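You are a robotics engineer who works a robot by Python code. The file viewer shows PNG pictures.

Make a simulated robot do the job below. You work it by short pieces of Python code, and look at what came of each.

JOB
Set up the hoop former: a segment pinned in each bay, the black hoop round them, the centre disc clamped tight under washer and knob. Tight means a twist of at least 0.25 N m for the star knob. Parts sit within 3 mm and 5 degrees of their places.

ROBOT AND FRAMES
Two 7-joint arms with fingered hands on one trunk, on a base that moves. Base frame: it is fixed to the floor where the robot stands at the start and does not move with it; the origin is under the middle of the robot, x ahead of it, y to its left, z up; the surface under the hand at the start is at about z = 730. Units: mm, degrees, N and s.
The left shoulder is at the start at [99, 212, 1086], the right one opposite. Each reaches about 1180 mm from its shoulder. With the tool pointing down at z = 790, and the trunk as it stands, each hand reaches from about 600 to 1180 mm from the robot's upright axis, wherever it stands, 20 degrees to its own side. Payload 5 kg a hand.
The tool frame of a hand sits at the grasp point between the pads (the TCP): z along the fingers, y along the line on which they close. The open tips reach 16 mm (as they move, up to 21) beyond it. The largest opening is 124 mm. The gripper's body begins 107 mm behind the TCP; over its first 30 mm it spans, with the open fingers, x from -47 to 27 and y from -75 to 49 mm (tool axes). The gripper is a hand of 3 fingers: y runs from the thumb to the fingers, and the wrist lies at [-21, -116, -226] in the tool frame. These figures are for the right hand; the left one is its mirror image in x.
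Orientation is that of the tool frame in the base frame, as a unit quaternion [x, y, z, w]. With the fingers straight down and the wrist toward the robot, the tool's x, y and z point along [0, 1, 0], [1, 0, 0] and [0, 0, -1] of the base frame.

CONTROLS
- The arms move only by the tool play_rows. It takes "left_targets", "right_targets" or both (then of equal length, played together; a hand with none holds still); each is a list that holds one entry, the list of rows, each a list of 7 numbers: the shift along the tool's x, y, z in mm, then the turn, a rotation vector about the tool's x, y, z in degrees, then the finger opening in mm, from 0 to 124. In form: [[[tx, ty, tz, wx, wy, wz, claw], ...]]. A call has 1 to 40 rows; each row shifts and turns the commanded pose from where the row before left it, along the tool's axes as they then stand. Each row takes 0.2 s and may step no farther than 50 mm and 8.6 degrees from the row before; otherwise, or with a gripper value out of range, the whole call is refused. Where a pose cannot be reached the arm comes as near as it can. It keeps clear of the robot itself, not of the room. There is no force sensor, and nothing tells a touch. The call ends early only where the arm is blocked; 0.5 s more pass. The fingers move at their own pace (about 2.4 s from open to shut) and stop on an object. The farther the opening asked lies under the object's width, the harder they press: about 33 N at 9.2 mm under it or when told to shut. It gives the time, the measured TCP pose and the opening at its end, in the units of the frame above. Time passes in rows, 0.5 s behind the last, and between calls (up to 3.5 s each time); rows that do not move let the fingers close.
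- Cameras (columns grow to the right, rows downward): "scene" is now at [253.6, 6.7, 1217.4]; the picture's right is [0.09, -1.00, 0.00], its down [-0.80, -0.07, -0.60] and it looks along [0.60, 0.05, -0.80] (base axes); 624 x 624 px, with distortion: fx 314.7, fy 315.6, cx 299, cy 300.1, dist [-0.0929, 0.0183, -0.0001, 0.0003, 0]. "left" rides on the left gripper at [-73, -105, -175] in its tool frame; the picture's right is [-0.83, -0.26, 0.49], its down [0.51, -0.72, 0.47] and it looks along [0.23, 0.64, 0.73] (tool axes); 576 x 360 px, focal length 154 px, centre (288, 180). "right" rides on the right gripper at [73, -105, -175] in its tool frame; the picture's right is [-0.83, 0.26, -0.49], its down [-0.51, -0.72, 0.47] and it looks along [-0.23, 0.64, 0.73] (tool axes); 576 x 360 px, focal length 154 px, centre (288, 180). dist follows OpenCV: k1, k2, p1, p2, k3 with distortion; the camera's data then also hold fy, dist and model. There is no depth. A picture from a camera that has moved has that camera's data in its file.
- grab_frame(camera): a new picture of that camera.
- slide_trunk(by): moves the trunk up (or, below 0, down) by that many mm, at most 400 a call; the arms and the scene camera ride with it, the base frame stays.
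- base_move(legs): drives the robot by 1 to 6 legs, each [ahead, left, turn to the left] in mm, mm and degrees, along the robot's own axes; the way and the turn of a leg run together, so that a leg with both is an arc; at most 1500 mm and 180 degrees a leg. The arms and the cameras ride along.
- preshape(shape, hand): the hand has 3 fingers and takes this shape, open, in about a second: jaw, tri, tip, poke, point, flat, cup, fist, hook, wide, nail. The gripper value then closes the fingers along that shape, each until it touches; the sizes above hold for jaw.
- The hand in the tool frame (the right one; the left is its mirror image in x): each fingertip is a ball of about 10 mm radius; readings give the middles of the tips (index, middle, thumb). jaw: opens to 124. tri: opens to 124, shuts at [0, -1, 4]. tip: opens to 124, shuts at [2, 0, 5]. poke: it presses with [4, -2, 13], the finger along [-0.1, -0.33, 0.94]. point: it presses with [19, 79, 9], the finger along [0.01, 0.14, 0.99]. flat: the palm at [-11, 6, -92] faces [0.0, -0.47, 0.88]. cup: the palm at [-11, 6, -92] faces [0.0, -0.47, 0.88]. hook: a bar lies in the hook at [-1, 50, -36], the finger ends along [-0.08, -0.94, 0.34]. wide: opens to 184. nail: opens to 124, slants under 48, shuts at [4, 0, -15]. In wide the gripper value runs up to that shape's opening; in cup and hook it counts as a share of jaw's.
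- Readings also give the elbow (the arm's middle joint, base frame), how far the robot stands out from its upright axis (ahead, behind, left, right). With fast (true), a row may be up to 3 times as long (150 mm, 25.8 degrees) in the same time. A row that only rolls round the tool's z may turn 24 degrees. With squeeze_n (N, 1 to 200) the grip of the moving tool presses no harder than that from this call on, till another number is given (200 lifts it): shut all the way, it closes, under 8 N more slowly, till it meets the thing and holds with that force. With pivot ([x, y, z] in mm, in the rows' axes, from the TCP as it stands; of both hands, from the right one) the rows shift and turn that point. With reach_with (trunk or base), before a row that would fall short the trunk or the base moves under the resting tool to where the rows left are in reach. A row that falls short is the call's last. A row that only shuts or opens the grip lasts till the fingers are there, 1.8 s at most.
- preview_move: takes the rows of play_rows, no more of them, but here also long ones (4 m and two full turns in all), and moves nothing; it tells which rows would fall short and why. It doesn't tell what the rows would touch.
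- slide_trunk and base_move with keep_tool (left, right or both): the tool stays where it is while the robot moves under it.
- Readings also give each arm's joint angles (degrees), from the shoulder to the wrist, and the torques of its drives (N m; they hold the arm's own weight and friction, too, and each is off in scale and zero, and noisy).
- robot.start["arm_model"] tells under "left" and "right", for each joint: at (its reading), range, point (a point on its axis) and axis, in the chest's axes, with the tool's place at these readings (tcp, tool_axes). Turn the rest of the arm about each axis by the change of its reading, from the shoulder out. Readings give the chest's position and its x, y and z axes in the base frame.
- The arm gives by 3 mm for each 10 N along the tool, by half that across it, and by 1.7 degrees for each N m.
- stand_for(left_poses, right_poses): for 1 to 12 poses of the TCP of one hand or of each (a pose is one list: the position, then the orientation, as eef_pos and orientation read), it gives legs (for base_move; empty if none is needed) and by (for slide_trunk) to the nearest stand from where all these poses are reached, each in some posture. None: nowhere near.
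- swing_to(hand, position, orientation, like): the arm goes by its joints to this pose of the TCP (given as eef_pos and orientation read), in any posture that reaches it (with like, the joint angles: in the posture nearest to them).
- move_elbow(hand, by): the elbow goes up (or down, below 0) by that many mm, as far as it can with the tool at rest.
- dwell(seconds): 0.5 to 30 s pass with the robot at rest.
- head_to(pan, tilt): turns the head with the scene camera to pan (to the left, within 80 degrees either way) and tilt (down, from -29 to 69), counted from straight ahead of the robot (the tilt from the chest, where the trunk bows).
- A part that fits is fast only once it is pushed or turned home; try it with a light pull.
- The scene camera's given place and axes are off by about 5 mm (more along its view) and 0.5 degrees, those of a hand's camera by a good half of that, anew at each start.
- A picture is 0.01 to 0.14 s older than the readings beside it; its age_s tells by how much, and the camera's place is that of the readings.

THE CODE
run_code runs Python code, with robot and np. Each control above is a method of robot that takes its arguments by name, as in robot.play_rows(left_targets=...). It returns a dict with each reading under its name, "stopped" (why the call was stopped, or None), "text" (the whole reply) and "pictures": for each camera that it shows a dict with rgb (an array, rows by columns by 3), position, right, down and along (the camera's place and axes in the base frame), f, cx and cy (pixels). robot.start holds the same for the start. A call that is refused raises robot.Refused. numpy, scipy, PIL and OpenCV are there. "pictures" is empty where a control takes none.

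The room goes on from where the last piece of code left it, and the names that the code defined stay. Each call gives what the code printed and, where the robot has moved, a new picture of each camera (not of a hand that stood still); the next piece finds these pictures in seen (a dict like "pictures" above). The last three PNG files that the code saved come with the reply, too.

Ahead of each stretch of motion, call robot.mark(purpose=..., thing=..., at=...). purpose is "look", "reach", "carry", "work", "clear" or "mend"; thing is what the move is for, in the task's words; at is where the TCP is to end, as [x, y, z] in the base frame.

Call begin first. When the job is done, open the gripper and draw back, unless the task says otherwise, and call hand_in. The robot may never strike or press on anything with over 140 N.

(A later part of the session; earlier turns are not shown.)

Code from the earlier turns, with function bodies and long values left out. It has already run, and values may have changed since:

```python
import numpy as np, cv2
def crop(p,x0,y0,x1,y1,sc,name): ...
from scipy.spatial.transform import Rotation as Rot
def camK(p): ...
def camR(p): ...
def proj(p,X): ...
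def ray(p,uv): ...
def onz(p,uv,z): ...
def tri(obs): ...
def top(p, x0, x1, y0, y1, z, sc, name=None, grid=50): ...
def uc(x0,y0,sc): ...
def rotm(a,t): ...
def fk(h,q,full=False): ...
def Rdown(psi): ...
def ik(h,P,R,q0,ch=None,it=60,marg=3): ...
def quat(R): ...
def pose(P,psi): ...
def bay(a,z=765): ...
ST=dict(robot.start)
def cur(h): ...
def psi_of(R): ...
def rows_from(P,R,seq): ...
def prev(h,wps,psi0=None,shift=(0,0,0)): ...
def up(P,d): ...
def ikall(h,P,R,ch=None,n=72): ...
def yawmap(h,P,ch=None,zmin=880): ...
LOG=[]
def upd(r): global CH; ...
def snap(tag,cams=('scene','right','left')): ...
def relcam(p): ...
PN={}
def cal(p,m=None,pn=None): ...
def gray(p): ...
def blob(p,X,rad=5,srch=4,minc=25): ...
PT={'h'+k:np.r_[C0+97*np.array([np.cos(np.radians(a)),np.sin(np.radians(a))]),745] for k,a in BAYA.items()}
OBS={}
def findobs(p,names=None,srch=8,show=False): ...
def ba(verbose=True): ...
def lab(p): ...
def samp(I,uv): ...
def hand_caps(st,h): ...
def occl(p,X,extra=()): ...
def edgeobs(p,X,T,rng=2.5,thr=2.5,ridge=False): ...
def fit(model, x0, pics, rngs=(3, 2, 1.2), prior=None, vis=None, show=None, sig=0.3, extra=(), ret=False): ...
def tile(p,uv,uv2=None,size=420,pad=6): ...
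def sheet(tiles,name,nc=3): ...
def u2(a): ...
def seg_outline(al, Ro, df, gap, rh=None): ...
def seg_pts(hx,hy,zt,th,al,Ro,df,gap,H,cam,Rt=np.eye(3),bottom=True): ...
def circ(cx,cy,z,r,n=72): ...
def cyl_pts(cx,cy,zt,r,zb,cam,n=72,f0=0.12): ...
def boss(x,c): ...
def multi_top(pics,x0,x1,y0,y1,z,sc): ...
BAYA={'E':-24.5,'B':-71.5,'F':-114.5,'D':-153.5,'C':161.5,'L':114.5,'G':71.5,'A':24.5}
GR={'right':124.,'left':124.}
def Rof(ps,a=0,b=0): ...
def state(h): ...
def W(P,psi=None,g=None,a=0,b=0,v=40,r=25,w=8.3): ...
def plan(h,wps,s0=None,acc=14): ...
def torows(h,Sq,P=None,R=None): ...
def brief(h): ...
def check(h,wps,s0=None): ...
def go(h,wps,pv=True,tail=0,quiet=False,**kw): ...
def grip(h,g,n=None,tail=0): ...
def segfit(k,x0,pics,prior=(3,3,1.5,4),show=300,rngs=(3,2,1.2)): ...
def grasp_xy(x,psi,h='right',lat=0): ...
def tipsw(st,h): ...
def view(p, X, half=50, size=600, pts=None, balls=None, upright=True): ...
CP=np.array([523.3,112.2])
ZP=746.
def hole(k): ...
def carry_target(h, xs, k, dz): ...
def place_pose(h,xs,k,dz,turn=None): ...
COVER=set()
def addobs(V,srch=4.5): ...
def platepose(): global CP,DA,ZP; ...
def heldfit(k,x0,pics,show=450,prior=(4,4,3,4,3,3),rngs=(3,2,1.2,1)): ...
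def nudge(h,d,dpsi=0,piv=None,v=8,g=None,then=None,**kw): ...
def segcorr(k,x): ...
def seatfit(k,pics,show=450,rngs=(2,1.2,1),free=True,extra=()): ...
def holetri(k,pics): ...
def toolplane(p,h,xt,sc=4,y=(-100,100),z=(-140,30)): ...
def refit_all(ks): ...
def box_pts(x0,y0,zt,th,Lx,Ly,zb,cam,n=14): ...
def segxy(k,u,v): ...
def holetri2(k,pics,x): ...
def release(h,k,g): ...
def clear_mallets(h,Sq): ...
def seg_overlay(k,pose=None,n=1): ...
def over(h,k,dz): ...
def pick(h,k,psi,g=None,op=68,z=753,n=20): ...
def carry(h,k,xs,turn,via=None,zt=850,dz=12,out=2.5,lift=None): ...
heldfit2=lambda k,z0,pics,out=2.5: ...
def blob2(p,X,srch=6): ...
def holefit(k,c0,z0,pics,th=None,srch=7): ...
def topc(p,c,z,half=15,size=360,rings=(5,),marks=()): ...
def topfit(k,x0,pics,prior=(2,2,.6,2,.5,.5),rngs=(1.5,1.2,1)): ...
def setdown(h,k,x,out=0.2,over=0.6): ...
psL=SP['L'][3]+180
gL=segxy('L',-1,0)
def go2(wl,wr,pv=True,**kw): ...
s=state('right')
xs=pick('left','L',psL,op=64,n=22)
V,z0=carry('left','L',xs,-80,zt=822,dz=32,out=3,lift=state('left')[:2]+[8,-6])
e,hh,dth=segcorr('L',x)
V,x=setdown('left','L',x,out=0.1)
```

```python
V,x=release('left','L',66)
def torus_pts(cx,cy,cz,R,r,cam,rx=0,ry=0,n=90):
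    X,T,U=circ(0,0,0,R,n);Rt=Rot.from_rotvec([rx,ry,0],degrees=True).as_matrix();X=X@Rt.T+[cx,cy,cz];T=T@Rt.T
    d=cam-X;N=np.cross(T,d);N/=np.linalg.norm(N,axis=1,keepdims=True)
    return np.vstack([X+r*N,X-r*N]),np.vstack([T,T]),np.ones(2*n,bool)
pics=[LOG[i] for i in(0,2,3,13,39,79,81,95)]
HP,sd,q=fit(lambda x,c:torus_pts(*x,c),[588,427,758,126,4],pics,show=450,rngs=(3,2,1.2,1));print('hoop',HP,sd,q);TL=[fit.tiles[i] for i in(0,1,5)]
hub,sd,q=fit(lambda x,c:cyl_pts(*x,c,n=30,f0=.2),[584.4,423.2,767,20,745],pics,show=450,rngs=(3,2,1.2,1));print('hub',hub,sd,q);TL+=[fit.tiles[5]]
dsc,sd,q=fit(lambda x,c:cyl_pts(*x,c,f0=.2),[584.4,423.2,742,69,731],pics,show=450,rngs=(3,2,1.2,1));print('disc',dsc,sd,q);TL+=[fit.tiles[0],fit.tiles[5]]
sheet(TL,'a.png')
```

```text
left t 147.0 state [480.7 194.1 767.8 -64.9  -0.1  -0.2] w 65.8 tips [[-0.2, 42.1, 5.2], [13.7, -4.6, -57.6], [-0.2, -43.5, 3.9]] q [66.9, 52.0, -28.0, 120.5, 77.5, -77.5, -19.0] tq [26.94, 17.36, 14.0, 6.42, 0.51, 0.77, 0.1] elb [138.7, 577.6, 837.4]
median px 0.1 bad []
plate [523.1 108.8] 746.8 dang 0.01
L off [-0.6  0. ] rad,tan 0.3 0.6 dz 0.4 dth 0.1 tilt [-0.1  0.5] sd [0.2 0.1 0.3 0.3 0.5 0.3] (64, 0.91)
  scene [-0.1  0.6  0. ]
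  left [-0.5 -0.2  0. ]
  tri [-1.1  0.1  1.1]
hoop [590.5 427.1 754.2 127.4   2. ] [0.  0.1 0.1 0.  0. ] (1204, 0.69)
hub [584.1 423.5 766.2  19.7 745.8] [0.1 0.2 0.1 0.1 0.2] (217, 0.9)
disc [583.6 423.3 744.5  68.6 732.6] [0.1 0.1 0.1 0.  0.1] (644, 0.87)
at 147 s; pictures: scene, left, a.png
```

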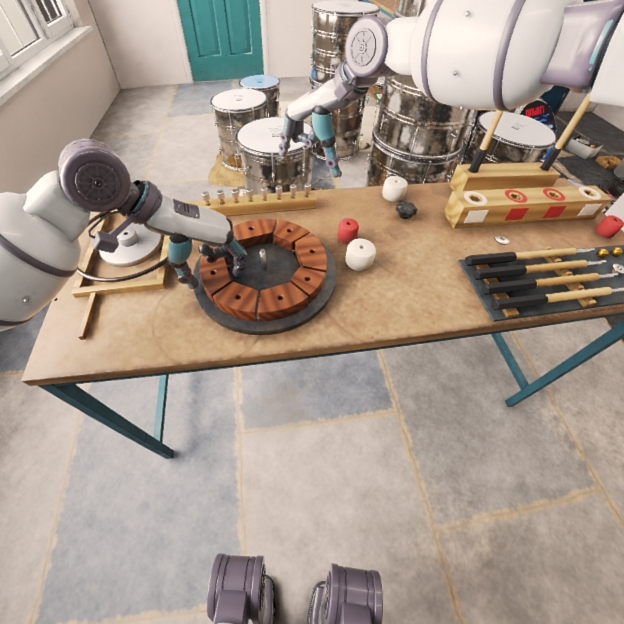

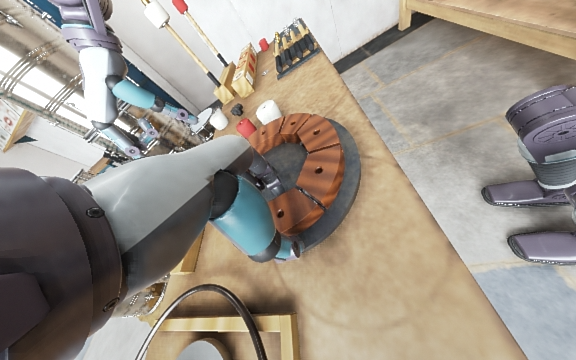

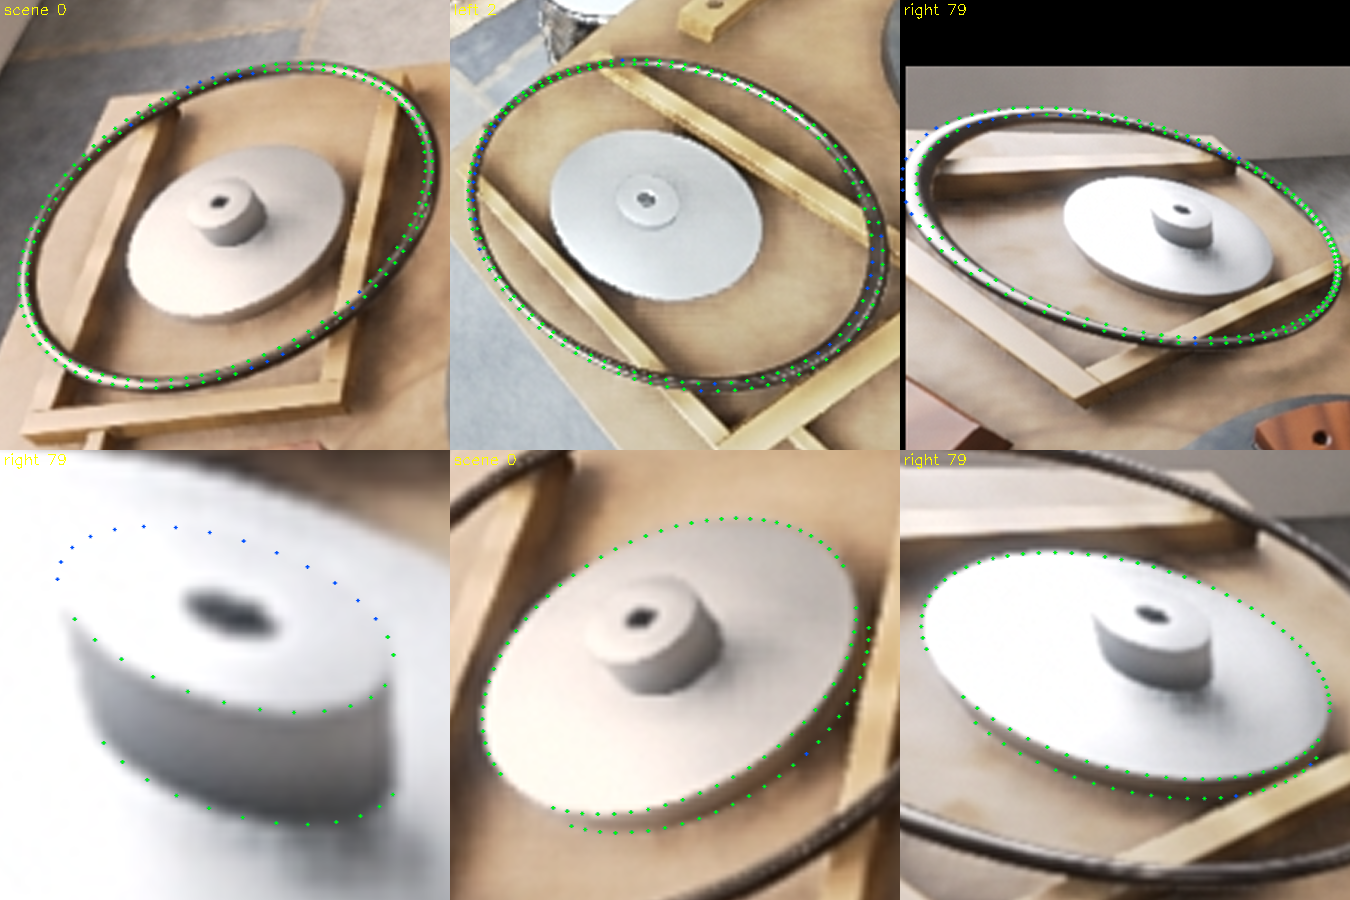

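```python
print('wall foot',onz(cal(LOG[0]),[[2,266],[60,180],[114,94]],0.))
print('sill',tri([(cal(LOG[0]),np.array([82,31.])),(cal(LOG[3]),np.array([101,28.]))]))
HC=np.array([590.5,427.1]);s=state('left')
gl=HC+127.4*u2(103);gr=HC+127.4*u2(-77)
wl=[W([*s[:2],850],v=25,r=40),W([*(gl+20*u2(103)),830],-77,100,a=-30,r=10)]
print(check('left',wl+[W([*gl,754],a=-30),W([*gl,830],a=-30),W([*(CP+127.4*u2(90)),830],-90,a=-30),W([*(CP+127.4*u2(90)),760],a=-30)]))
print(check('right',[W([*gr,850],103,a=-30),W([*gr,754],a=-30),W([*gr,830],a=-30),W([*(CP+127.4*u2(-90)),830],90,a=-30),W([*(CP+127.4*u2(-90)),760],a=-30)]))
for P,ps in(([*gl,754],-77),([*(CP+127.4*u2(90)),760],-90)):
    Q,E,m=ikall('left',P,Rof(ps,-30));k=(Q[:,5]<0)&(m>0)&(Q[:,0]>20)
    print(np.array(P)+Rof(ps,-30)@[21,-116,-226])
    for q,e,mm in list(zip(Q[k],E[k],m[k]))[::2]: print(q,e,round(mm))
```

```text
wall foot [[1233.  1775.3    0. ]
 [2071.9 1913.8    0. ]
 [3682.  2289.5    0. ]]
sill (array([1719. , 1014.7,  924.7]), [array([1.2, 3. ]), array([-1. , -2.8])])
every row is in reach
every row is in reach
[534.3 763.9 891.7]
[ 66.6  52.2  -3.8  61.5 114.2 -99.9 -84.6] [130.2 587.8 849.1] 15
[ 67.8  57.  -13.5  61.5 122.3 -95.2 -87.2] [120.  608.2 876.4] 20
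[ 71.   61.7 -25.   61.5 130.6 -91.  -90.3] [114.  625.3 907. ] 24
[ 76.9  65.8 -39.   61.5 139.2 -87.2 -94.1] [112.3 638.6 939.8] 25
[ 86.4  69.1 -56.4  61.5 148.  -84.1 -98.3] [115.  647.8 974. ] 16
[  99.7   71.1  -77.7   61.5  157.1  -81.6 -103.1] [ 122.   652.5 1008.6] 7
[ 140.8   29.3  145.6   61.5 -105.1 -105.5 -149.2] [ 351.1  462.7 1160. ] 1
[ 137.4   25.4  138.5   61.5  -97.  -110.7 -150.2] [ 368.5  437.8 1141.7] 4
[  68.5   40.    16.7   61.5   93.8 -112.7  -81.3] [171.3 526.9 800.4] 2
[  67.1   44.8    8.9   61.5  102.  -107.4  -82.1] [152.4 552.5 816.1] 8
[  66.5   49.7    0.7   61.5  110.1 -102.4  -83.6] [136.7 576.6 837. ] 13
[544.1 449.6 897.7]
[  59.    23.5    6.9   96.3   93.8 -105.2  -62. ] [151.9 405.8 696.7] 10
[ 58.5  30.6   0.2  96.3 100.  -97.6 -62.9] [139.2 455.1 718.5] 17
[ 59.   37.8  -7.1  96.3 106.3 -90.1 -64.7] [130.4 500.8 748.5] 25
[ 60.9  44.8 -15.3  96.3 112.8 -82.8 -67.3] [125.8 541.7 785.6] 32
[ 64.6  51.5 -25.   96.3 119.8 -75.9 -70.8] [125.6 576.4 828.8] 39
[ 71.   57.7 -37.2  96.3 127.5 -69.5 -75.2] [129.8 603.9 876.7] 36
[ 81.2  62.7 -53.1  96.3 136.1 -63.7 -80.8] [138.2 623.4 927.9] 28
[ 96.   66.  -73.4  96.3 145.8 -58.9 -87.7] [150.6 634.3 980.8] 18
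[113.8  66.6 -96.8  96.3 156.6 -55.1 -95.7] [ 166.6  636.2 1033.8] 7
[ 148.    -3.7  145.8   96.3  -96.4 -102.1 -165.8] [ 404.3  200.4 1236.4] 1
[ 143.6   -9.3  138.4   96.3  -90.1 -109.8 -166.3] [ 411.   156.9 1202.7] 5
[  60.3   16.4   13.5   96.3   87.5 -112.9  -61.9] [168.2 354.5 683.5] 2
at 147 s; pictures: scene
```

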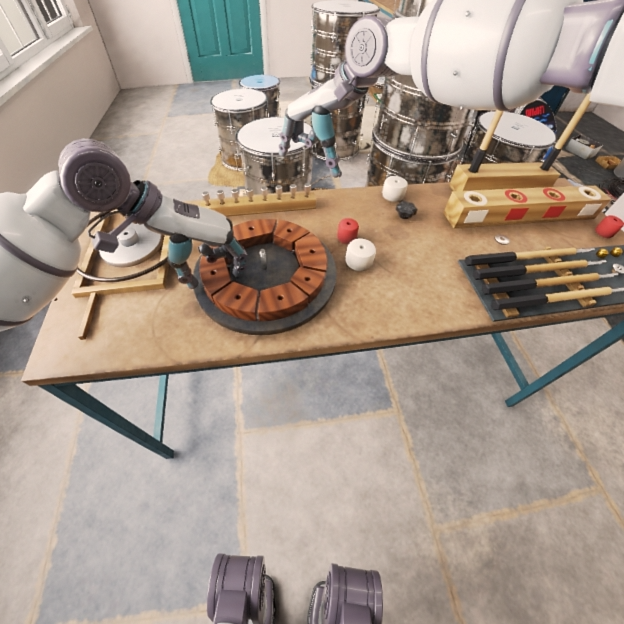

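```python
robot.mark(purpose='clear',thing='segment',at=[*(gl+20*u2(103)),830])
go('left',wl)
V=snap('preP');PT['tL']=np.r_[hole('L')+[-.4,.8],ZP+27];addobs(V);ba(False);platepose()
print('L',PT['tL']-np.r_[hole('L')+[-.4,.8],ZP+27])
RK,sd,q=fit(lambda x,c:box_pts(*x,730.5,c,n=20),[690,292,757,13,26,280],[LOG[i] for i in(0,1,2,7,21,67,69,71,95)]+[V['scene']],show=450,rngs=(4,3,2,1.2),prior=[8,8,5,3,5,20]);print(RK,sd,q);TL=[fit.tiles[0],fit.tiles[-2]]
sheet(TL+[view(LOG[i],[757,55,775],35,450) for i in(71,95,0,7)],'a.png')
```

```text
left t 150.2 state [557.4 572.6 830.6 -77.3 -30.5   0.2] w 100.6 tips [[-0.2, 59.1, 4.7], [12.9, -4.5, -56.4], [0.1, -61.1, 3.8]] q [70.9, 56.6, -5.6, 62.1, 118.7, -101.9, -80.6] tq [29.24, 32.57, 11.58, 9.63, 1.65, 0.04, 0.17] elb [133.4, 609.5, 887.7]
median px 0.1 bad []
plate [523.1 108.8] 746.9 dang 0.01
L [-0.3  0.4  0.4]
[686.6 288.4 758.4  12.9  31.1 276.5] [0.1 0.1 0.1 0.  0.1 0.1] (753, 0.81)
at 150 s; pictures: scene, left, a.png
```

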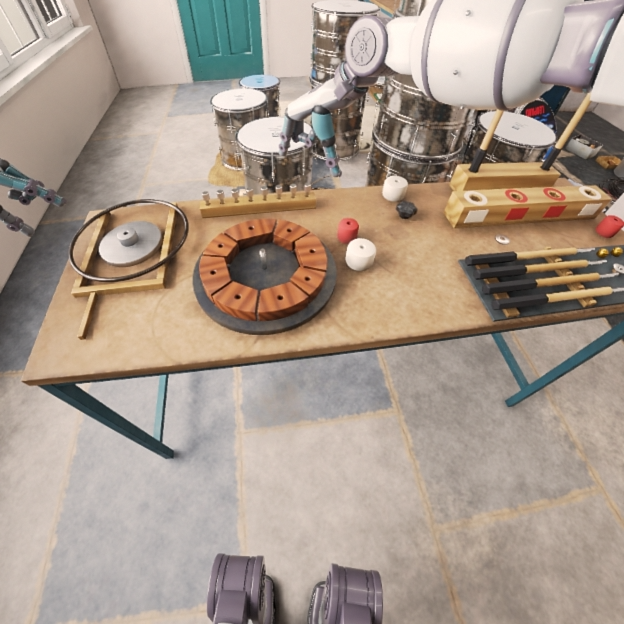

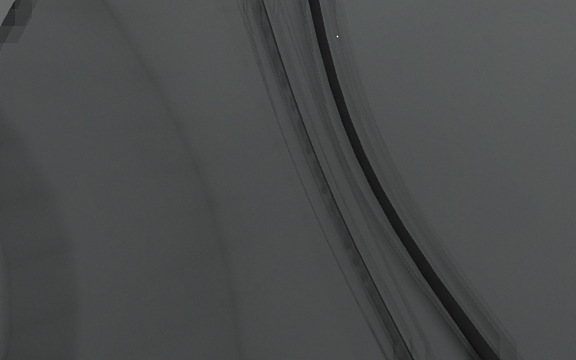

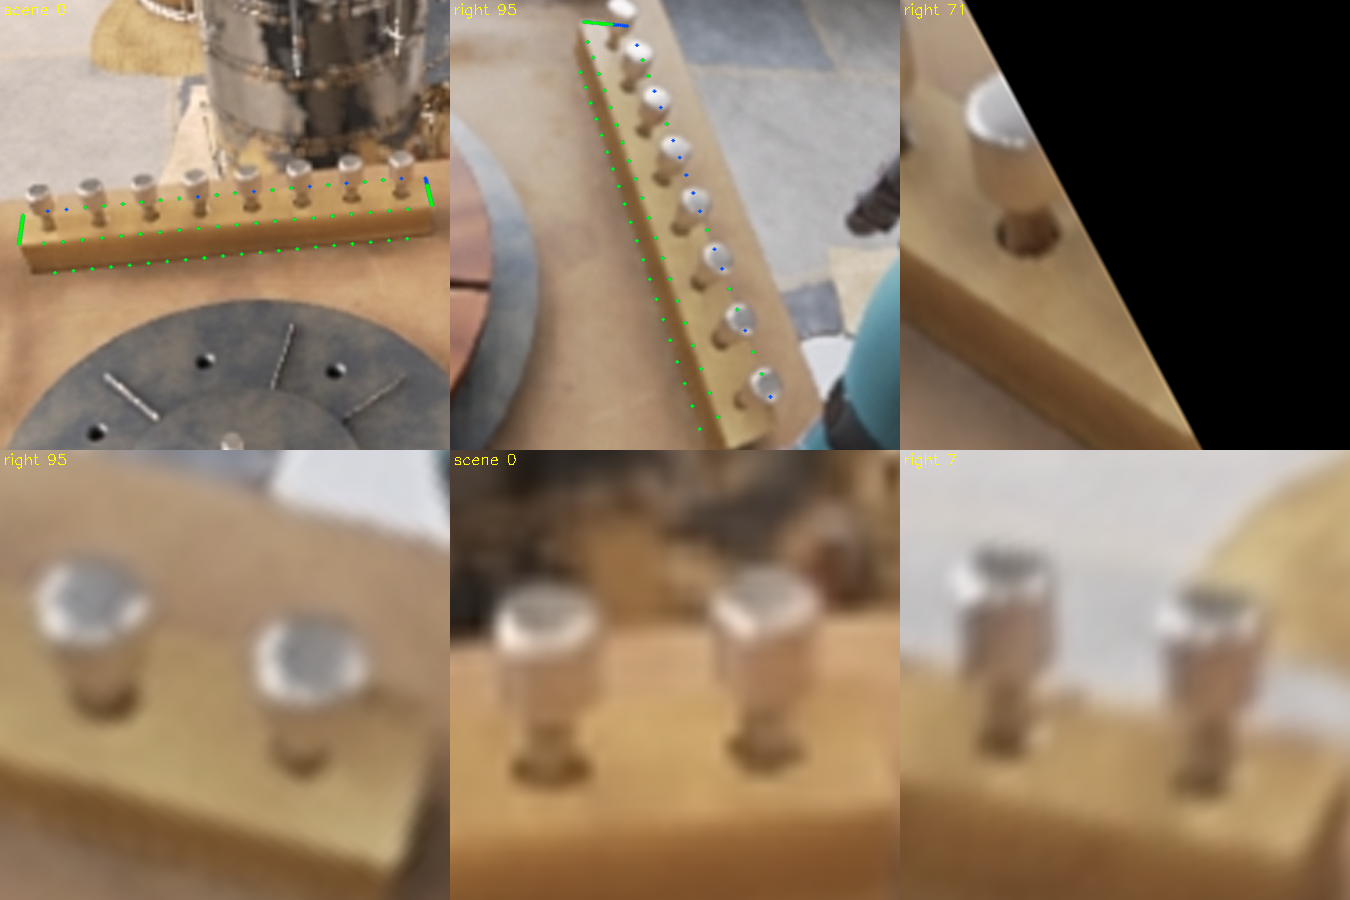

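```python
robot.mark(purpose='reach',thing='black hoop',at=[*state('left')[:3]])
r=upd(robot.move_elbow(hand='left',by=110));brief('left')
V=snap('preP2');addobs(V);ba(False);platepose()
RU=u2(12.9);RV=u2(102.9);rc=RK[:2]+15.5*RU-138.25*RV
PIN=[rc+(i-3.5)*34*RV for i in range(8)]
def greyblob(p,X,r=8,srch=5):
    q=cal(p);s=0.4;e=np.arange(-15,15.01,s);gx,gy=np.meshgrid(e,e,indexing='ij')
    m=proj(q,np.stack([X[0]+gx,X[1]+gy,np.full_like(gx,X[2])],-1)).astype(np.float32)
    C=cv2.remap(p['rgb'],m[...,0],m[...,1],cv2.INTER_CUBIC,borderMode=cv2.BORDER_REPLICATE).astype(np.float32)
    g=C[...,2]/(C[...,0]+1);c=np.zeros(2)
    for _ in range(6):
        rr=np.hypot(gx-c[0],gy-c[1]);bg=np.median(g[(rr>r+2)&(rr<r+4)]);hi=np.percentile(g[rr<r],70)
        w=np.clip((g-bg)/(hi-bg+1e-3)-.3,0,.4)*(rr<r+2.5);c=np.array([(w*gx).sum(),(w*gy).sum()])/(w.sum()+1e-9)
    return proj(q,X+np.r_[c,0]),round(hi-bg,2)
for i in range(8):
    o=[(cal(LOG[j]),greyblob(LOG[j],np.r_[PIN[i],789])[0]) for j in ((1,4,67,95) if i>0 else (1,4,95))]
    X,e=tri(o);print(i,X,(X[:2]-PIN[i])@np.array([RU,RV]).T,np.abs(e).max())
sheet([topc(LOG[j],PIN[i],789,half=16,size=170,rings=(8,)) for j in(95,67,0) for i in range(8)],'a.png',8)
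```

```text
left t 152.0 state [557.5 572.1 830.5 -77.2 -30.1  -0. ] w 100.6 tips [[-0.2, 59.1, 4.7], [12.9, -4.5, -56.4], [0.1, -61.1, 3.8]] q [89.0, 71.4, -51.1, 62.5, 145.8, -88.7, -92.2] tq [27.53, 25.26, 15.46, 2.17, 1.68, -0.41, 0.25] elb [106.9, 654.6, 994.0]
median px 0.1 bad []
plate [523.1 108.7] 747.5 dang 0.01
0 [759.7  41.9 788.1] [0.6 0.6] 0.2
1 [751.3  75.3 789.3] [-0.1  1. ] 0.8
2 [743.7 108.3 790.2] [-0.1  0.9] 0.5
3 [735.9 141.  790.8] [-0.4  0.5] 0.3
4 [728.1 174.3 791.1] [-0.6  0.7] 0.2
5 [721.  207.9 790.3] [0.  1.1] 0.7
6 [713.7 241.5 789.7] [0.4 1.4] 0.9
7 [707.2 276.3 787.4] [1.8 2.8] 1.8
at 152 s; pictures: scene, a.png
```

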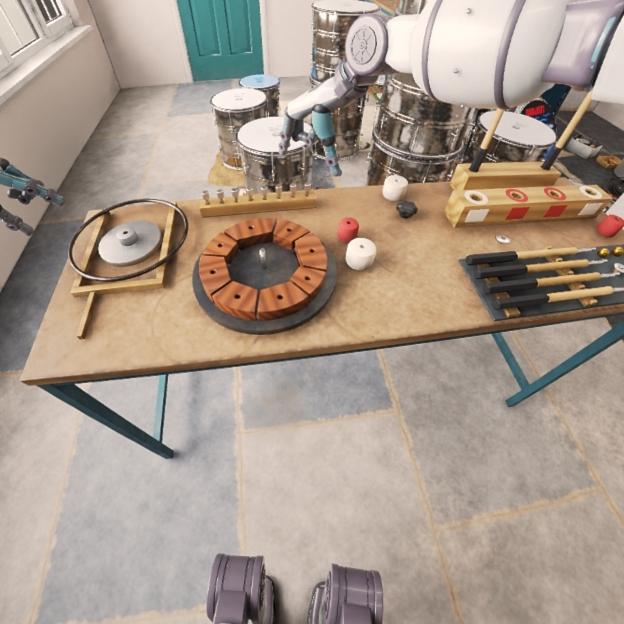

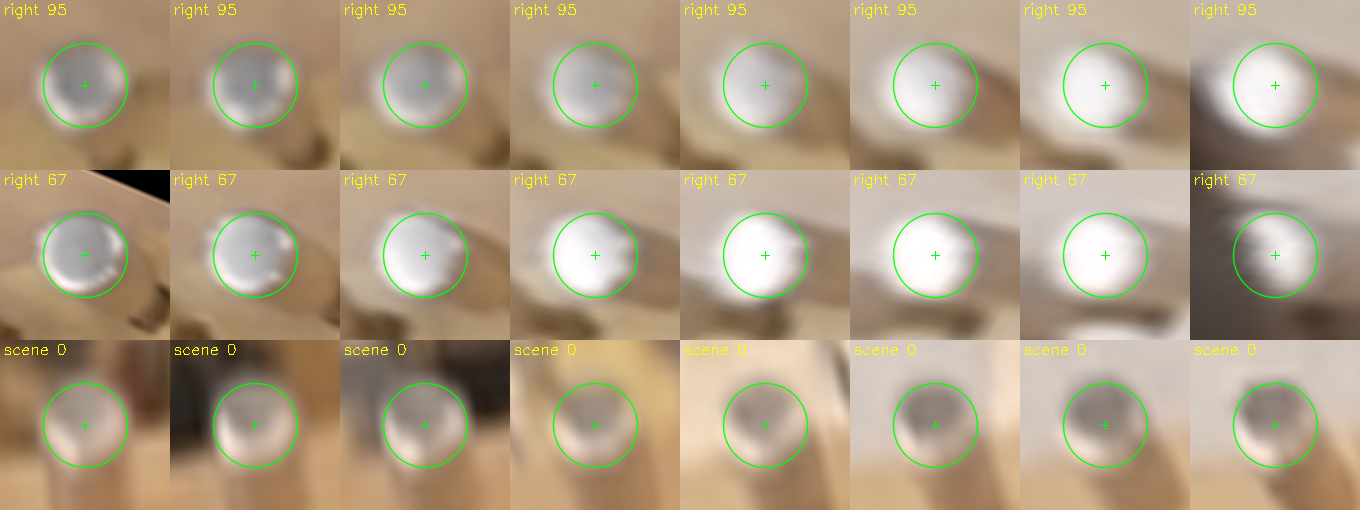

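```python
PIN=[p+0.6*RV for p in PIN]
PSP=58.
def pin_pick(i,wp0=(),z=790.5):
    robot.mark(purpose='reach',thing='pin',at=[*PIN[i],z])
    go('right',list(wp0)+[W([*PIN[i],822],PSP,32,v=22,r=12),W([*PIN[i],z],v=10)],quiet=True)
    V=snap('atpin',('scene','right'));addobs(V);return V
V=pin_pick(0);brief('right');ba(False);platepose()
print(tipsw(ST,'right')[[0,2]]-np.r_[PIN[0],790.5])
sheet([view(p,[*PIN[0],780],40,500,balls=tipsw(ST,'right')[[0,2]]) for p in V.values()],'a.png')
```

```text
right t 154.7 state [757.9  43.  786.8  58.2   0.1   0.2] w 30.3 tips [[1.2, 26.8, 4.6], [-12.8, -4.1, -57.5], [0.1, -27.4, 4.4]] q [132.2, 22.1, -110.5, 72.6, 111.5, -38.5, -16.2] tq [51.22, 1.8, 18.35, -3.73, 0.43, 0.74, 0.26] elb [402.6, -359.7, 1126.3]
median px 0.1 bad []
plate [523.1 108.8] 747.5 dang 0.01
[[ 11.9  24.7  -8.3]
 [-15.7 -22.   -8.1]]
at 155 s; pictures: scene, right, a.png
```

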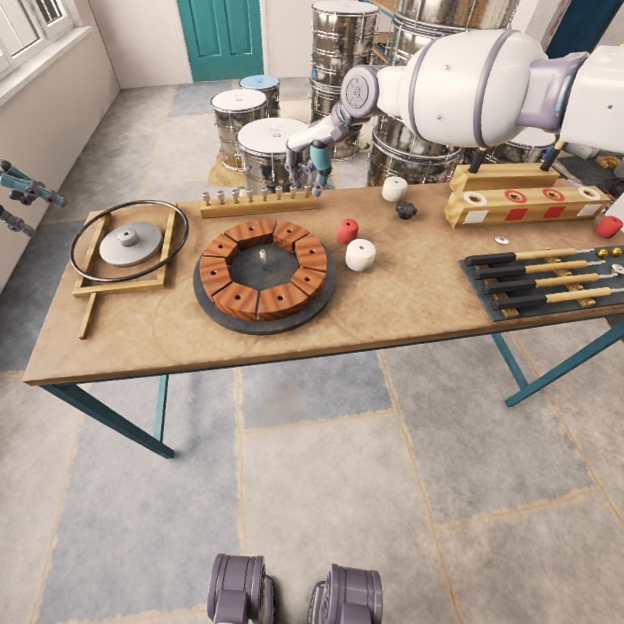

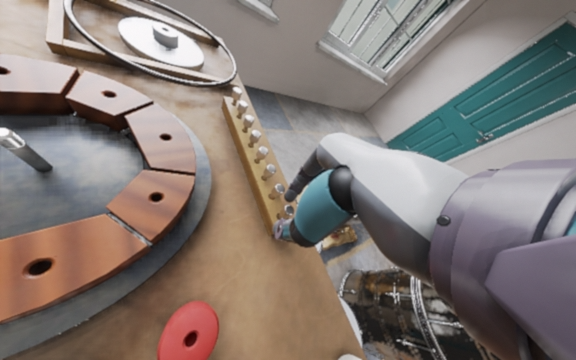

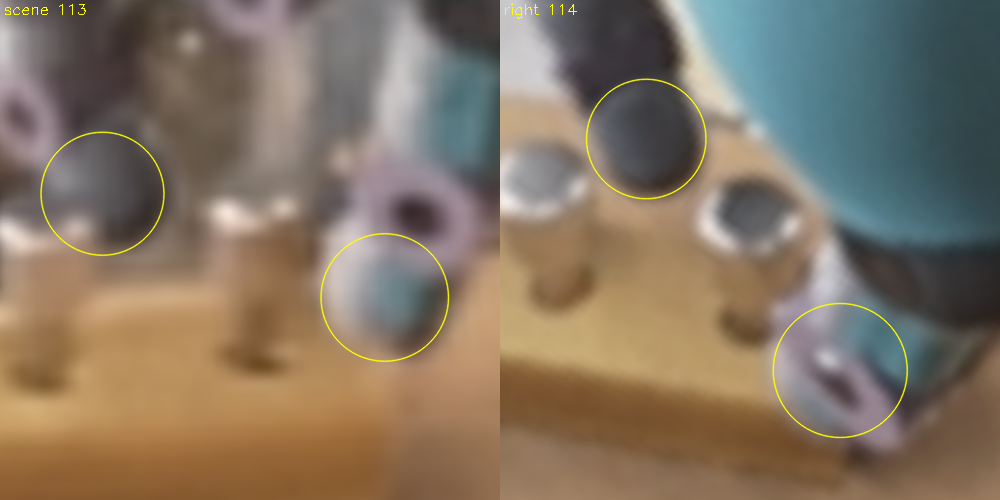

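```python
NOM={}
for h in('right','left'):
    rc_=[relcam(p) for p in LOG if p['cam']==h];T_=np.array([r[0] for r in rc_]);R_=Rot.from_rotvec([r[1] for r in rc_],degrees=True)
    NOM[h]=(T_.mean(0),R_.mean().as_matrix());print(h,T_.mean(0),T_.std(0),np.degrees((R_*R_.mean().inv()).as_rotvec()).std(0).round(2))
def truepose(p):
    q=cal(p,m=np.zeros(6));R=camR(q).T@NOM[p['cam']][1];return q['position']-R@NOM[p['cam']][0],R
def sync(V,h):
    P,R=truepose(V[h]);print(' sync',h,P,P-ST[h+'_eef_pos'],'n',sum(1 for i,k in OBS if i==V[h]['id']))
    ST[h+'_eef_pos']=list(P);ST[h+'_orientation']=list(quat(R))
    for p in V.values(): p['st'][h+'_eef_pos']=list(P);p['st'][h+'_orientation']=list(quat(R))
D_=np.array([truepose(p)[0]-p['st']['right_eef_pos'] for p in LOG if p['cam']=='right' and p['id'] in PN]);print(D_.mean(0),D_.std(0))
sync(V,'right')
X,e=tri([(cal(LOG[j]),greyblob(LOG[j],np.r_[PIN[0],790])[0]) for j in(1,4,67,95)]);print(X,PIN[0])
print(onz(cal(V['right']),greyblob(V['right'],np.r_[PIN[0],790])[0],790))
```

```text
right [  73.4 -105.4 -175.9] [0.7 0.9 0.6] [0.1 0.1 0.1]
left [ -73.3 -105.6 -174.9] [0.9 0.7 0.7] [0.1 0.  0.1]
[-0.2 -0.3  0.1] [0.5 0.6 0.4]
 sync right [757.9  42.1 786.9] [ 0.  -0.9  0.1] n 6
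[759.5  41.9 789.1] [759.1  41.7]
[758.9  41.1 790. ]
at 155 s; pictures: none, as the robot has not moved
```

```python
s=state('right')
go('right',[W([*PIN[0],790],PSP,22,v=4)],quiet=True)
grip('right',0,12,tail=1)
V=snap('grippin',('scene','right'));addobs(V);ba(False);sync(V,'right');ZG=state('right')[2];VG=V
def thole(k): return PT['t'+k][:2]+[.4,-.8]
def pin_carry(k,psi=PSP,zh=842):
    s=state('right');t=thole(k)
    robot.mark(purpose='carry',thing='pin',at=[*t,793])
    go('right',[W([*s[:2],s[2]+36],v=14,r=4),W([*s[:2],868],v=28,r=25),W([*t,866],psi,r=20),W([*t,zh],v=14)],quiet=True)
    COVER.add('t'+k)
    V=snap('overpin'+k,('scene','right'));addobs(V);ba(False);sync(V,'right');brief('right');return V
assert 7<ST['right_width']<18
V=pin_carry('E')
s=state('right');ax=[s[:3]+[0,0,-d] for d in range(0,62,6)]
sheet([view(p,s[:3]+[0,0,-35],45,600,pts=ax+[np.r_[thole('E'),775]]) for p in V.values()],'a.png')
```

```text
right t 156.8 state [760.4  42.8 790.7  57.7  -0.3  -0. ] w 13.1 tips [[2.9, 12.7, 5.4], [-12.6, -5.3, -66.2], [0.3, -17.8, 2.7]] q [132.6, 22.1, -110.7, 72.8, 110.9, -38.1, -15.3] tq [53.71, 1.32, 16.87, -2.18, 0.67, 0.71, 0.5] elb [400.6, -360.5, 1125.6]
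median px 0.1 bad []
 sync right [760.3  42.4 791.1] [-0.1 -0.4  0.4] n 6
median px 0.1 bad []
 sync right [611.9  66.2 843. ] [-0.7 -0.7 -0.9] n 11
right t 159.3 state [611.9  66.2 843.   58.1   0.4  -0.1] w 13.2 tips [[2.9, 12.7, 5.4], [-13.0, -2.3, -70.9], [0.3, -17.8, 2.7]] q [148.0, 26.8, -120.7, 100.7, 98.2, -31.2, 12.9] tq [45.3, 1.11, 18.44, -3.58, 0.45, 0.65, 0.3] elb [363.7, -404.5, 1230.1]
at 159 s; pictures: scene, right, a.png
```

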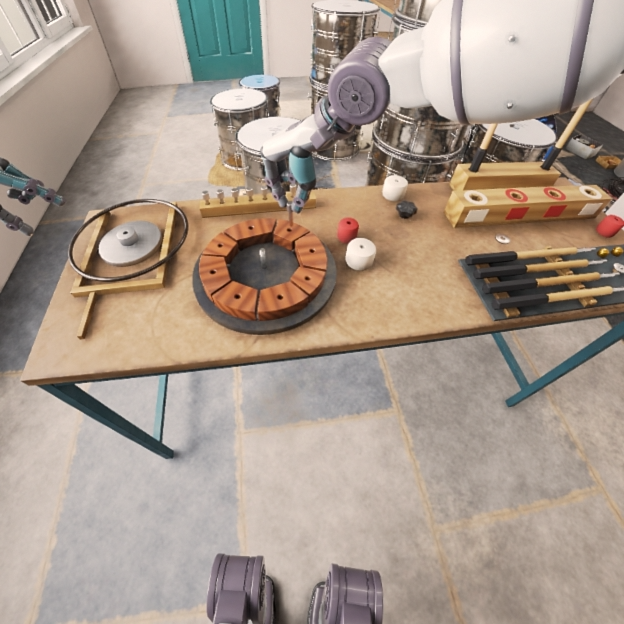

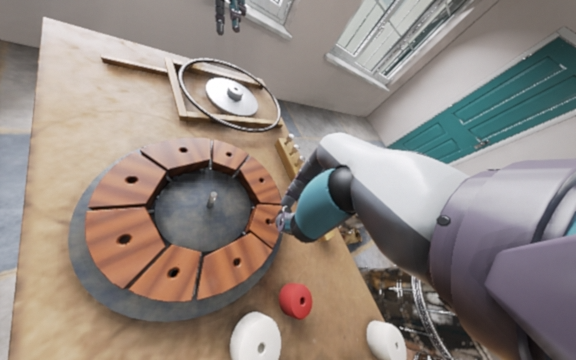

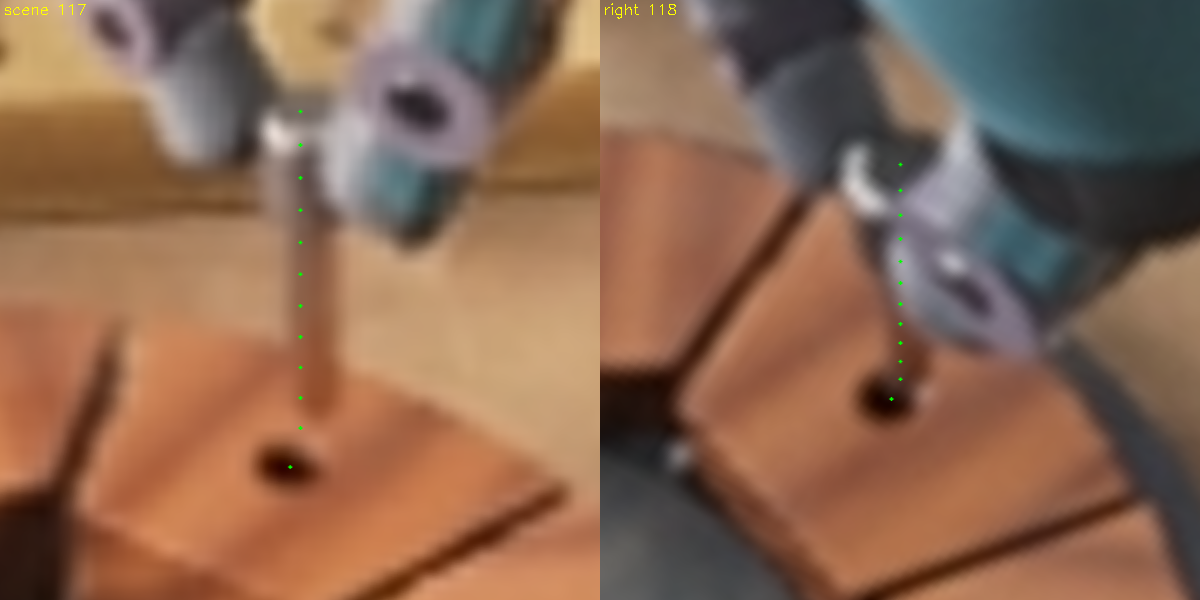

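```python
PLEN=58.
def pinfit(V,h='right',off=(0.9,-3.2),show=True):
    P,R=cur(h);f=np.array(ST[h+'_fingertips']);mid=(f[0]+f[2])/2
    top0=P+R@np.r_[mid[0]-.5,mid[1],5];tip0=P+R@np.r_[mid[0]-.7,mid[1]-.7,PLEN]
    def m(x,c):
        a=top0+[x[0],x[1],0];b=tip0+[x[0]+x[2],x[1]+x[3],0];t=np.linspace(.3,.93,14)[:,None];X=a+(b-a)*t;T=np.tile((b-a)/np.linalg.norm(b-a),(14,1))
        N=np.cross(T,c-X);N/=np.linalg.norm(N,axis=1,keepdims=True)
        return np.vstack([X+4*N,X-4*N]),np.vstack([T,T]),np.ones(28,bool)
    global occl
    oc=occl
    def occ2(p,X,extra=()):
        return (X[:,2]>P[2]-(42 if p['cam']==h else 22))
    occl=occ2
    try: x,sd,q=fit(m,np.zeros(4),[V['scene'],V[h]],prior=(.8,.8,.8,.8),rngs=(1.3,1,.8),sig=.5)
    finally: occl=oc
    a=top0+[x[0],x[1],0];b=tip0+[x[0]+x[2],x[1]+x[3],0];print('pin',x,sd,q,'tip',b,'in hand',R.T@(b-P))
    return a,b,m(x,V['scene']['position'])[0],m(x,V[h]['position'])[0]
def pinshow(V,k,res,name='a.png'):
    a,b,X1,X2=res;t=np.r_[thole(k),PT['t'+k][2]+.6]
    sheet([view(V['scene'],b+[0,0,12],28,420,pts=list(X1[::2])+[b,t]),view(V['right'],b+[0,0,12],28,420,pts=list(X2[::2])+[b,t])],name)
res=pinfit(V);pinshow(V,'E',res);print('err',res[1][:2]-thole('E'),'gap',res[1][2]-PT['tE'][2])
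```

```text
pin [-0.2 -0.1 -0.2  0. ] [0.7 0.4 0.7 0.6] (29, 1.0) tip [609.   63.4 785. ] in hand [ 1.1 -3.5 58. ]
err [-2.8 -4.4] gap 10.101091386922008
at 159 s; pictures: a.png
```

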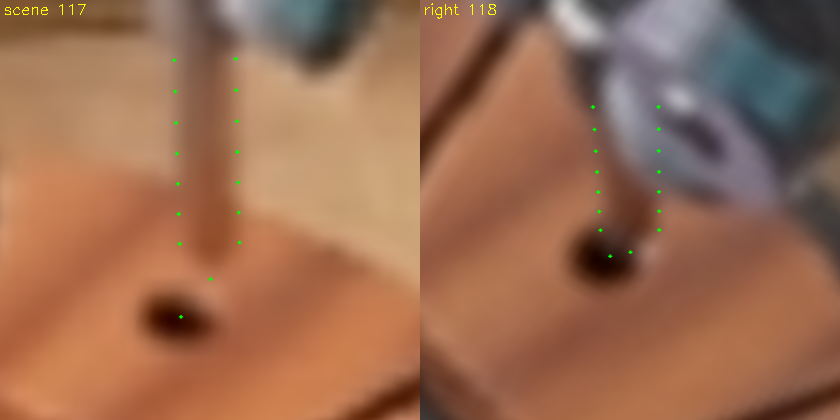

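```python
PLEN=56.
e=0.5*(thole('E')+hole('E'))-res[1][:2]-0.5*u2(15);tq0=np.array(ST['right_joint torques'])
nudge('right',np.r_[e,-8],v=6,then=np.array([0,0,-12.]))
print(np.array(ST['right_joint torques'])-tq0)
V=snap('inpinE',('scene','right'));addobs(V);ba(False);sync(V,'right')
s=state('right');sheet([view(p,np.r_[thole('E'),790],35,500,pts=[np.r_[thole('E'),775+d] for d in(0,10,20,30,40)]) for p in V.values()],'a.png')
```

```text
right t 160.6 state [613.6  71.1 821.5  58.1   0.3  -0.2] w 13.2 tips [[2.9, 12.7, 5.4], [-13.0, -2.3, -70.9], [0.3, -17.8, 2.7]] q [146.4, 25.9, -121.2, 100.1, 96.0, -30.0, 14.3] tq [46.4, 0.09, 17.21, -2.74, -0.29, 1.05, 0.43] elb [371.2, -393.2, 1219.1]
[ 1.1 -1.  -1.2  0.8 -0.7  0.4  0.1]
median px 0.1 bad []
 sync right [613.5  71.  821.8] [-0.1 -0.1  0.3] n 10
at 161 s; pictures: scene, right, a.png
```

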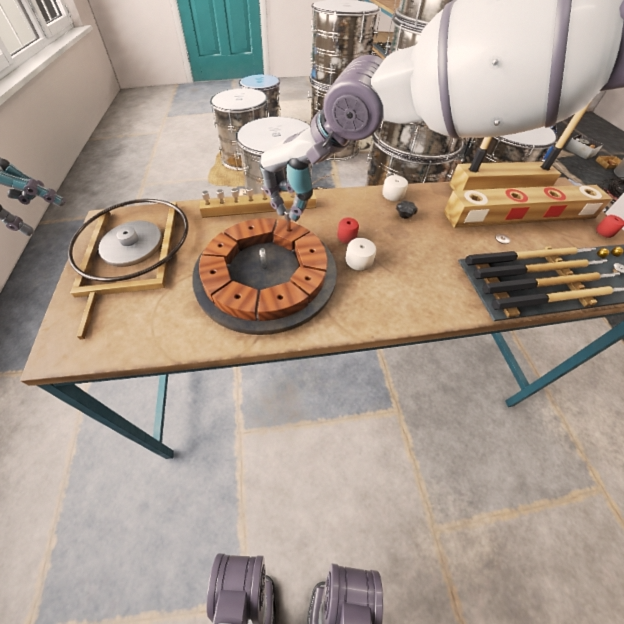

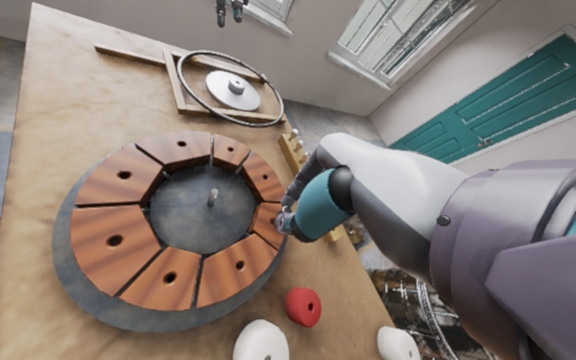

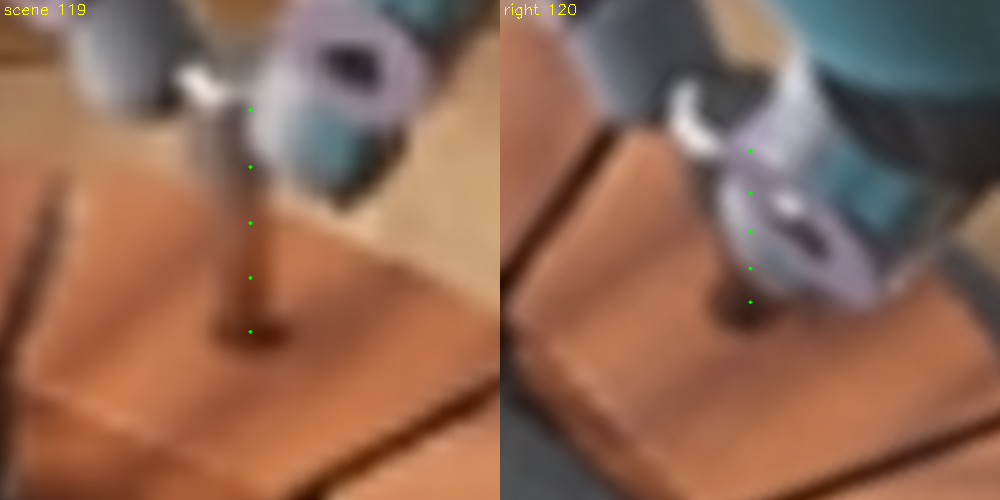

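```python
s=state('right');tq0=np.array(ST['right_joint torques'])
robot.mark(purpose='work',thing='pin',at=[*s[:2],792])
nudge('right',np.r_[0,-0.8,-(s[2]-798)],v=8,then=np.array([0,0,-6.5]))
print(np.array(ST['right_joint torques'])-tq0)
V=snap('homeE',('scene','right'));addobs(V);ba(False);sync(V,'right')
s=state('right');sheet([view(p,np.r_[thole('E'),785],35,500,pts=[np.r_[thole('E'),775+d] for d in(0,10,20)]) for p in V.values()],'a.png')
```

```text
right t 161.9 state [612.   71.1 792.   58.1   0.3  -0.2] w 11.2 tips [[3.0, 14.3, 5.9], [-13.1, -2.7, -69.6], [1.0, -17.8, 3.2]] q [144.7, 25.2, -122.8, 99.8, 93.0, -27.7, 16.2] tq [46.67, 0.63, 17.41, -3.77, -0.04, 0.96, 0.31] elb [379.3, -390.7, 1207.3]
[ 0.3  0.5  0.2 -1.   0.2 -0.1 -0.1]
median px 0.1 bad []
 sync right [612.7  70.7 792.5] [ 0.7 -0.4  0.5] n 9
at 162 s; pictures: scene, right, a.png
```

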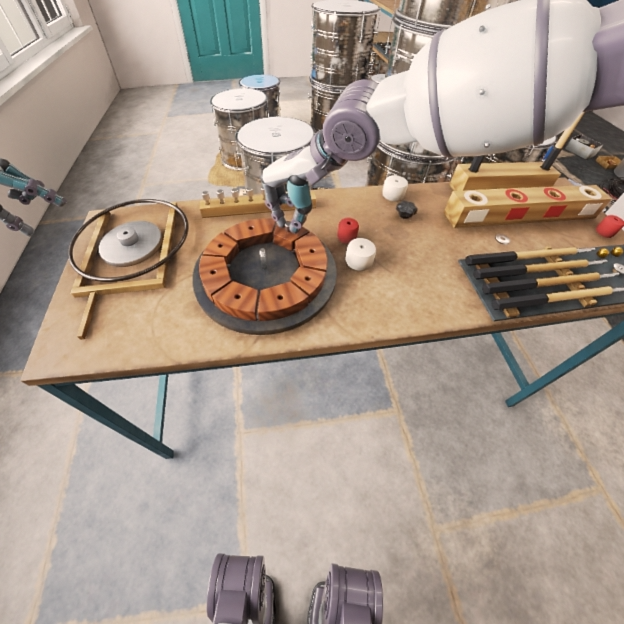

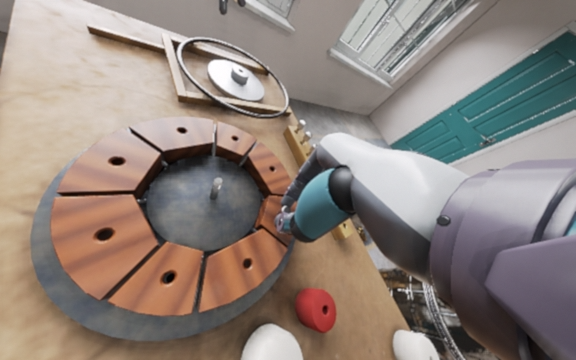

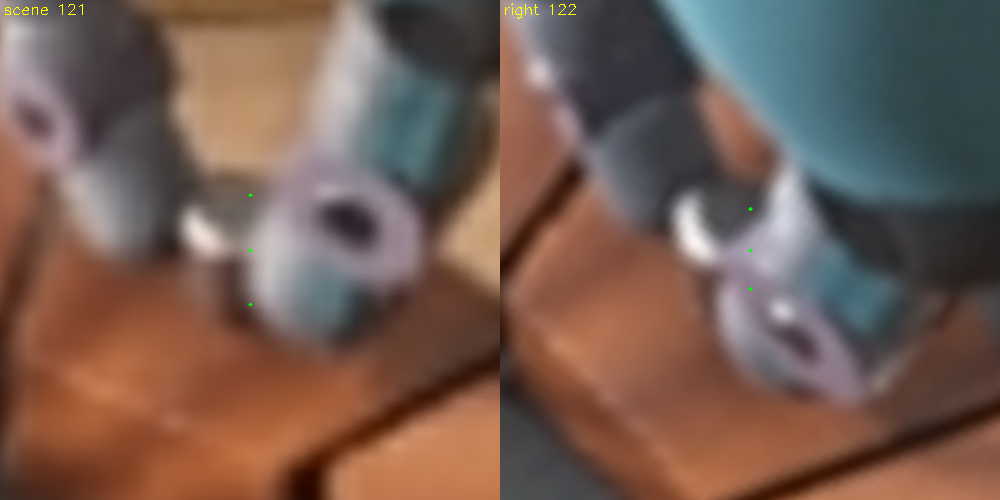

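```python
tq0=np.array(ST['right_joint torques'])
nudge('right',np.r_[-0.2,-0.6,-3.0],v=3);print(np.array(ST['right_joint torques'])-tq0)
robot.mark(purpose='clear',thing='pin',at=[*state('right')[:2],825])
grip('right',32)
V=snap('relpinE',('scene','right'));addobs(V);ba(False);sync(V,'right');Vr=V
s=state('right')
V=pin_pick(1,[W([*s[:2],825],v=22,r=15)]);ba(False);sync(V,'right');print(state('right')[:3]-np.r_[PIN[1],790.5])
pts=[np.r_[thole('E'),775+d] for d in(0,10,20)]
sheet([view(p,np.r_[thole('E'),782],22,400,pts=pts) for p in(Vr['scene'],Vr['right'],V['scene'],V['right'])],'a.png',4)
```

```text
right t 162.8 state [613.5  70.8 791.1  58.1   0.3  -0.1] w 12.7 tips [[2.7, 13.0, 5.1], [-13.1, -2.7, -69.6], [1.0, -17.8, 3.2]] q [144.5, 25.2, -122.8, 99.7, 92.8, -27.6, 16.2] tq [44.74, 0.9, 15.74, -2.56, 0.19, 0.54, 0.46] elb [379.4, -388.8, 1205.8]
[-1.9  0.3 -1.7  1.2  0.2 -0.4  0.2]
right t 164.5 state [614.5  71.9 789.7  58.1   0.3  -0.1] w 38.0 tips [[0.7, 28.9, 5.3], [-12.6, -3.9, -56.1], [-0.9, -28.7, 2.7]] q [144.5, 25.1, -122.8, 99.6, 92.9, -27.7, 16.1] tq [43.75, 0.38, 16.74, -3.25, 0.22, 0.57, 0.13] elb [379.5, -390.6, 1203.2]
median px 0.1 bad []
 sync right [613.   70.7 789.9] [-1.5 -1.2  0.2] n 9
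median px 0.1 bad []
 sync right [750.9  73.5 790.2] [-1.  -0.3 -1.2] n 3
[-0.6 -1.3 -0.3]
at 167 s; pictures: scene, right, a.png
```

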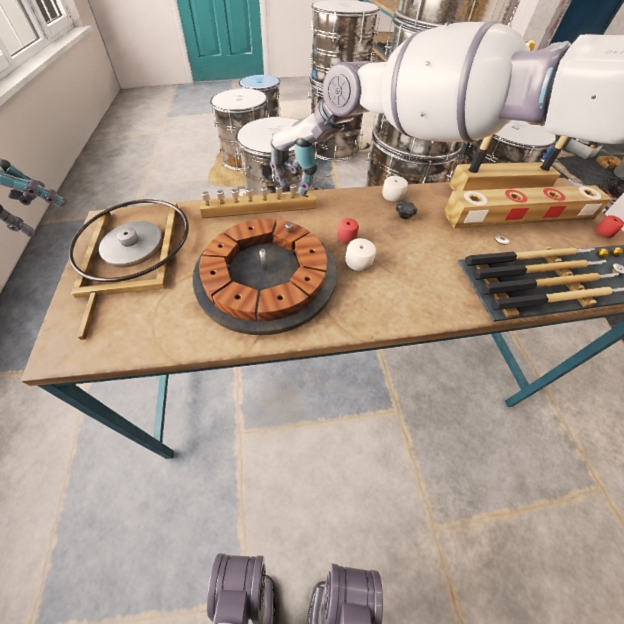

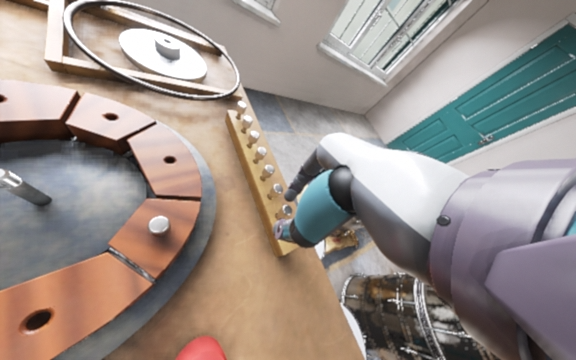

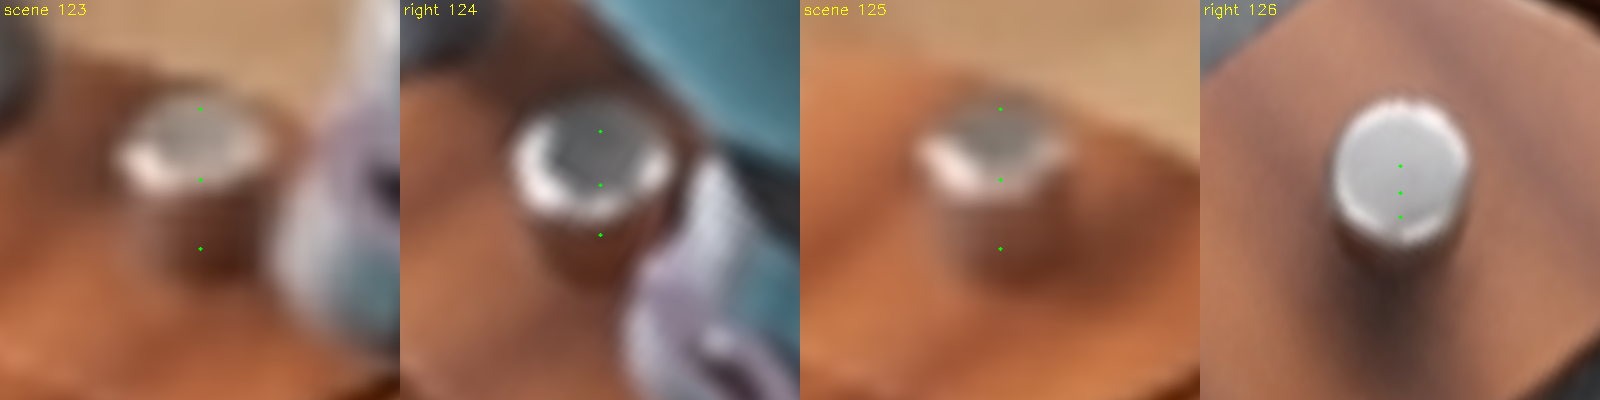

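```python
def pin_grip(i):
    e=np.r_[PIN[i],790.5]-state('right')[:3]
    if np.linalg.norm(e)>2: go('right',[W([*PIN[i],790.5],PSP,24,v=4)],quiet=True)
    upd(robot.play_rows(right_targets=[[[0,0,0,0,0,0,0]]*2],squeeze_n=12));GR['right']=0
    print('grip w',ST['right_width'],ST['right_fingertips'],'e',e);assert 7<ST['right_width']<18
def pin_carry(k,psi=PSP,zh=840):
    s=state('right');f=np.array(ST['right_fingertips']);mid=(f[0]+f[2])/2
    t=thole(k)-Rdown(psi)[:2,:2]@(mid[:2]+[-.7,-.7])
    robot.mark(purpose='carry',thing='pin',at=[*t,790])
    go('right',[W([*s[:2],s[2]+36],v=14,r=4),W([*s[:2],868],v=28,r=25),W([*t,866],psi,r=20),W([*t,zh],v=14)],quiet=True)
    COVER.add('t'+k)
    V=snap('overpin'+k,('scene','right'));addobs(V);ba(False);sync(V,'right')
    res=pinfit(V);pinshow(V,k,res);print('err',res[1][:2]-thole(k),'gap',res[1][2]-PT['t'+k][2],'w',ST['right_width']);return V,res
pin_grip(1)
V,res=pin_carry('B')
```

```text
grip w 12.9 [[3.8, 16.2, 5.2], [-11.8, -4.6, -65.6], [0.2, -13.8, 3.4]] e [0.6 1.3 0.3]
median px 0.1 bad []
 sync right [557.3  14.4 838. ] [-0.3 -0.5 -0.3] n 10
pin [-0.3 -1.2 -0.4 -0. ] [0.7 0.4 0.7 0.6] (33, 0.94) tip [555.9  14.2 782. ] in hand [ 1.2 -0.9 56. ]
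err [ 0.7 -2. ] gap 7.300163358277018 w 12.9
at 172 s; pictures: scene, right, a.png
```

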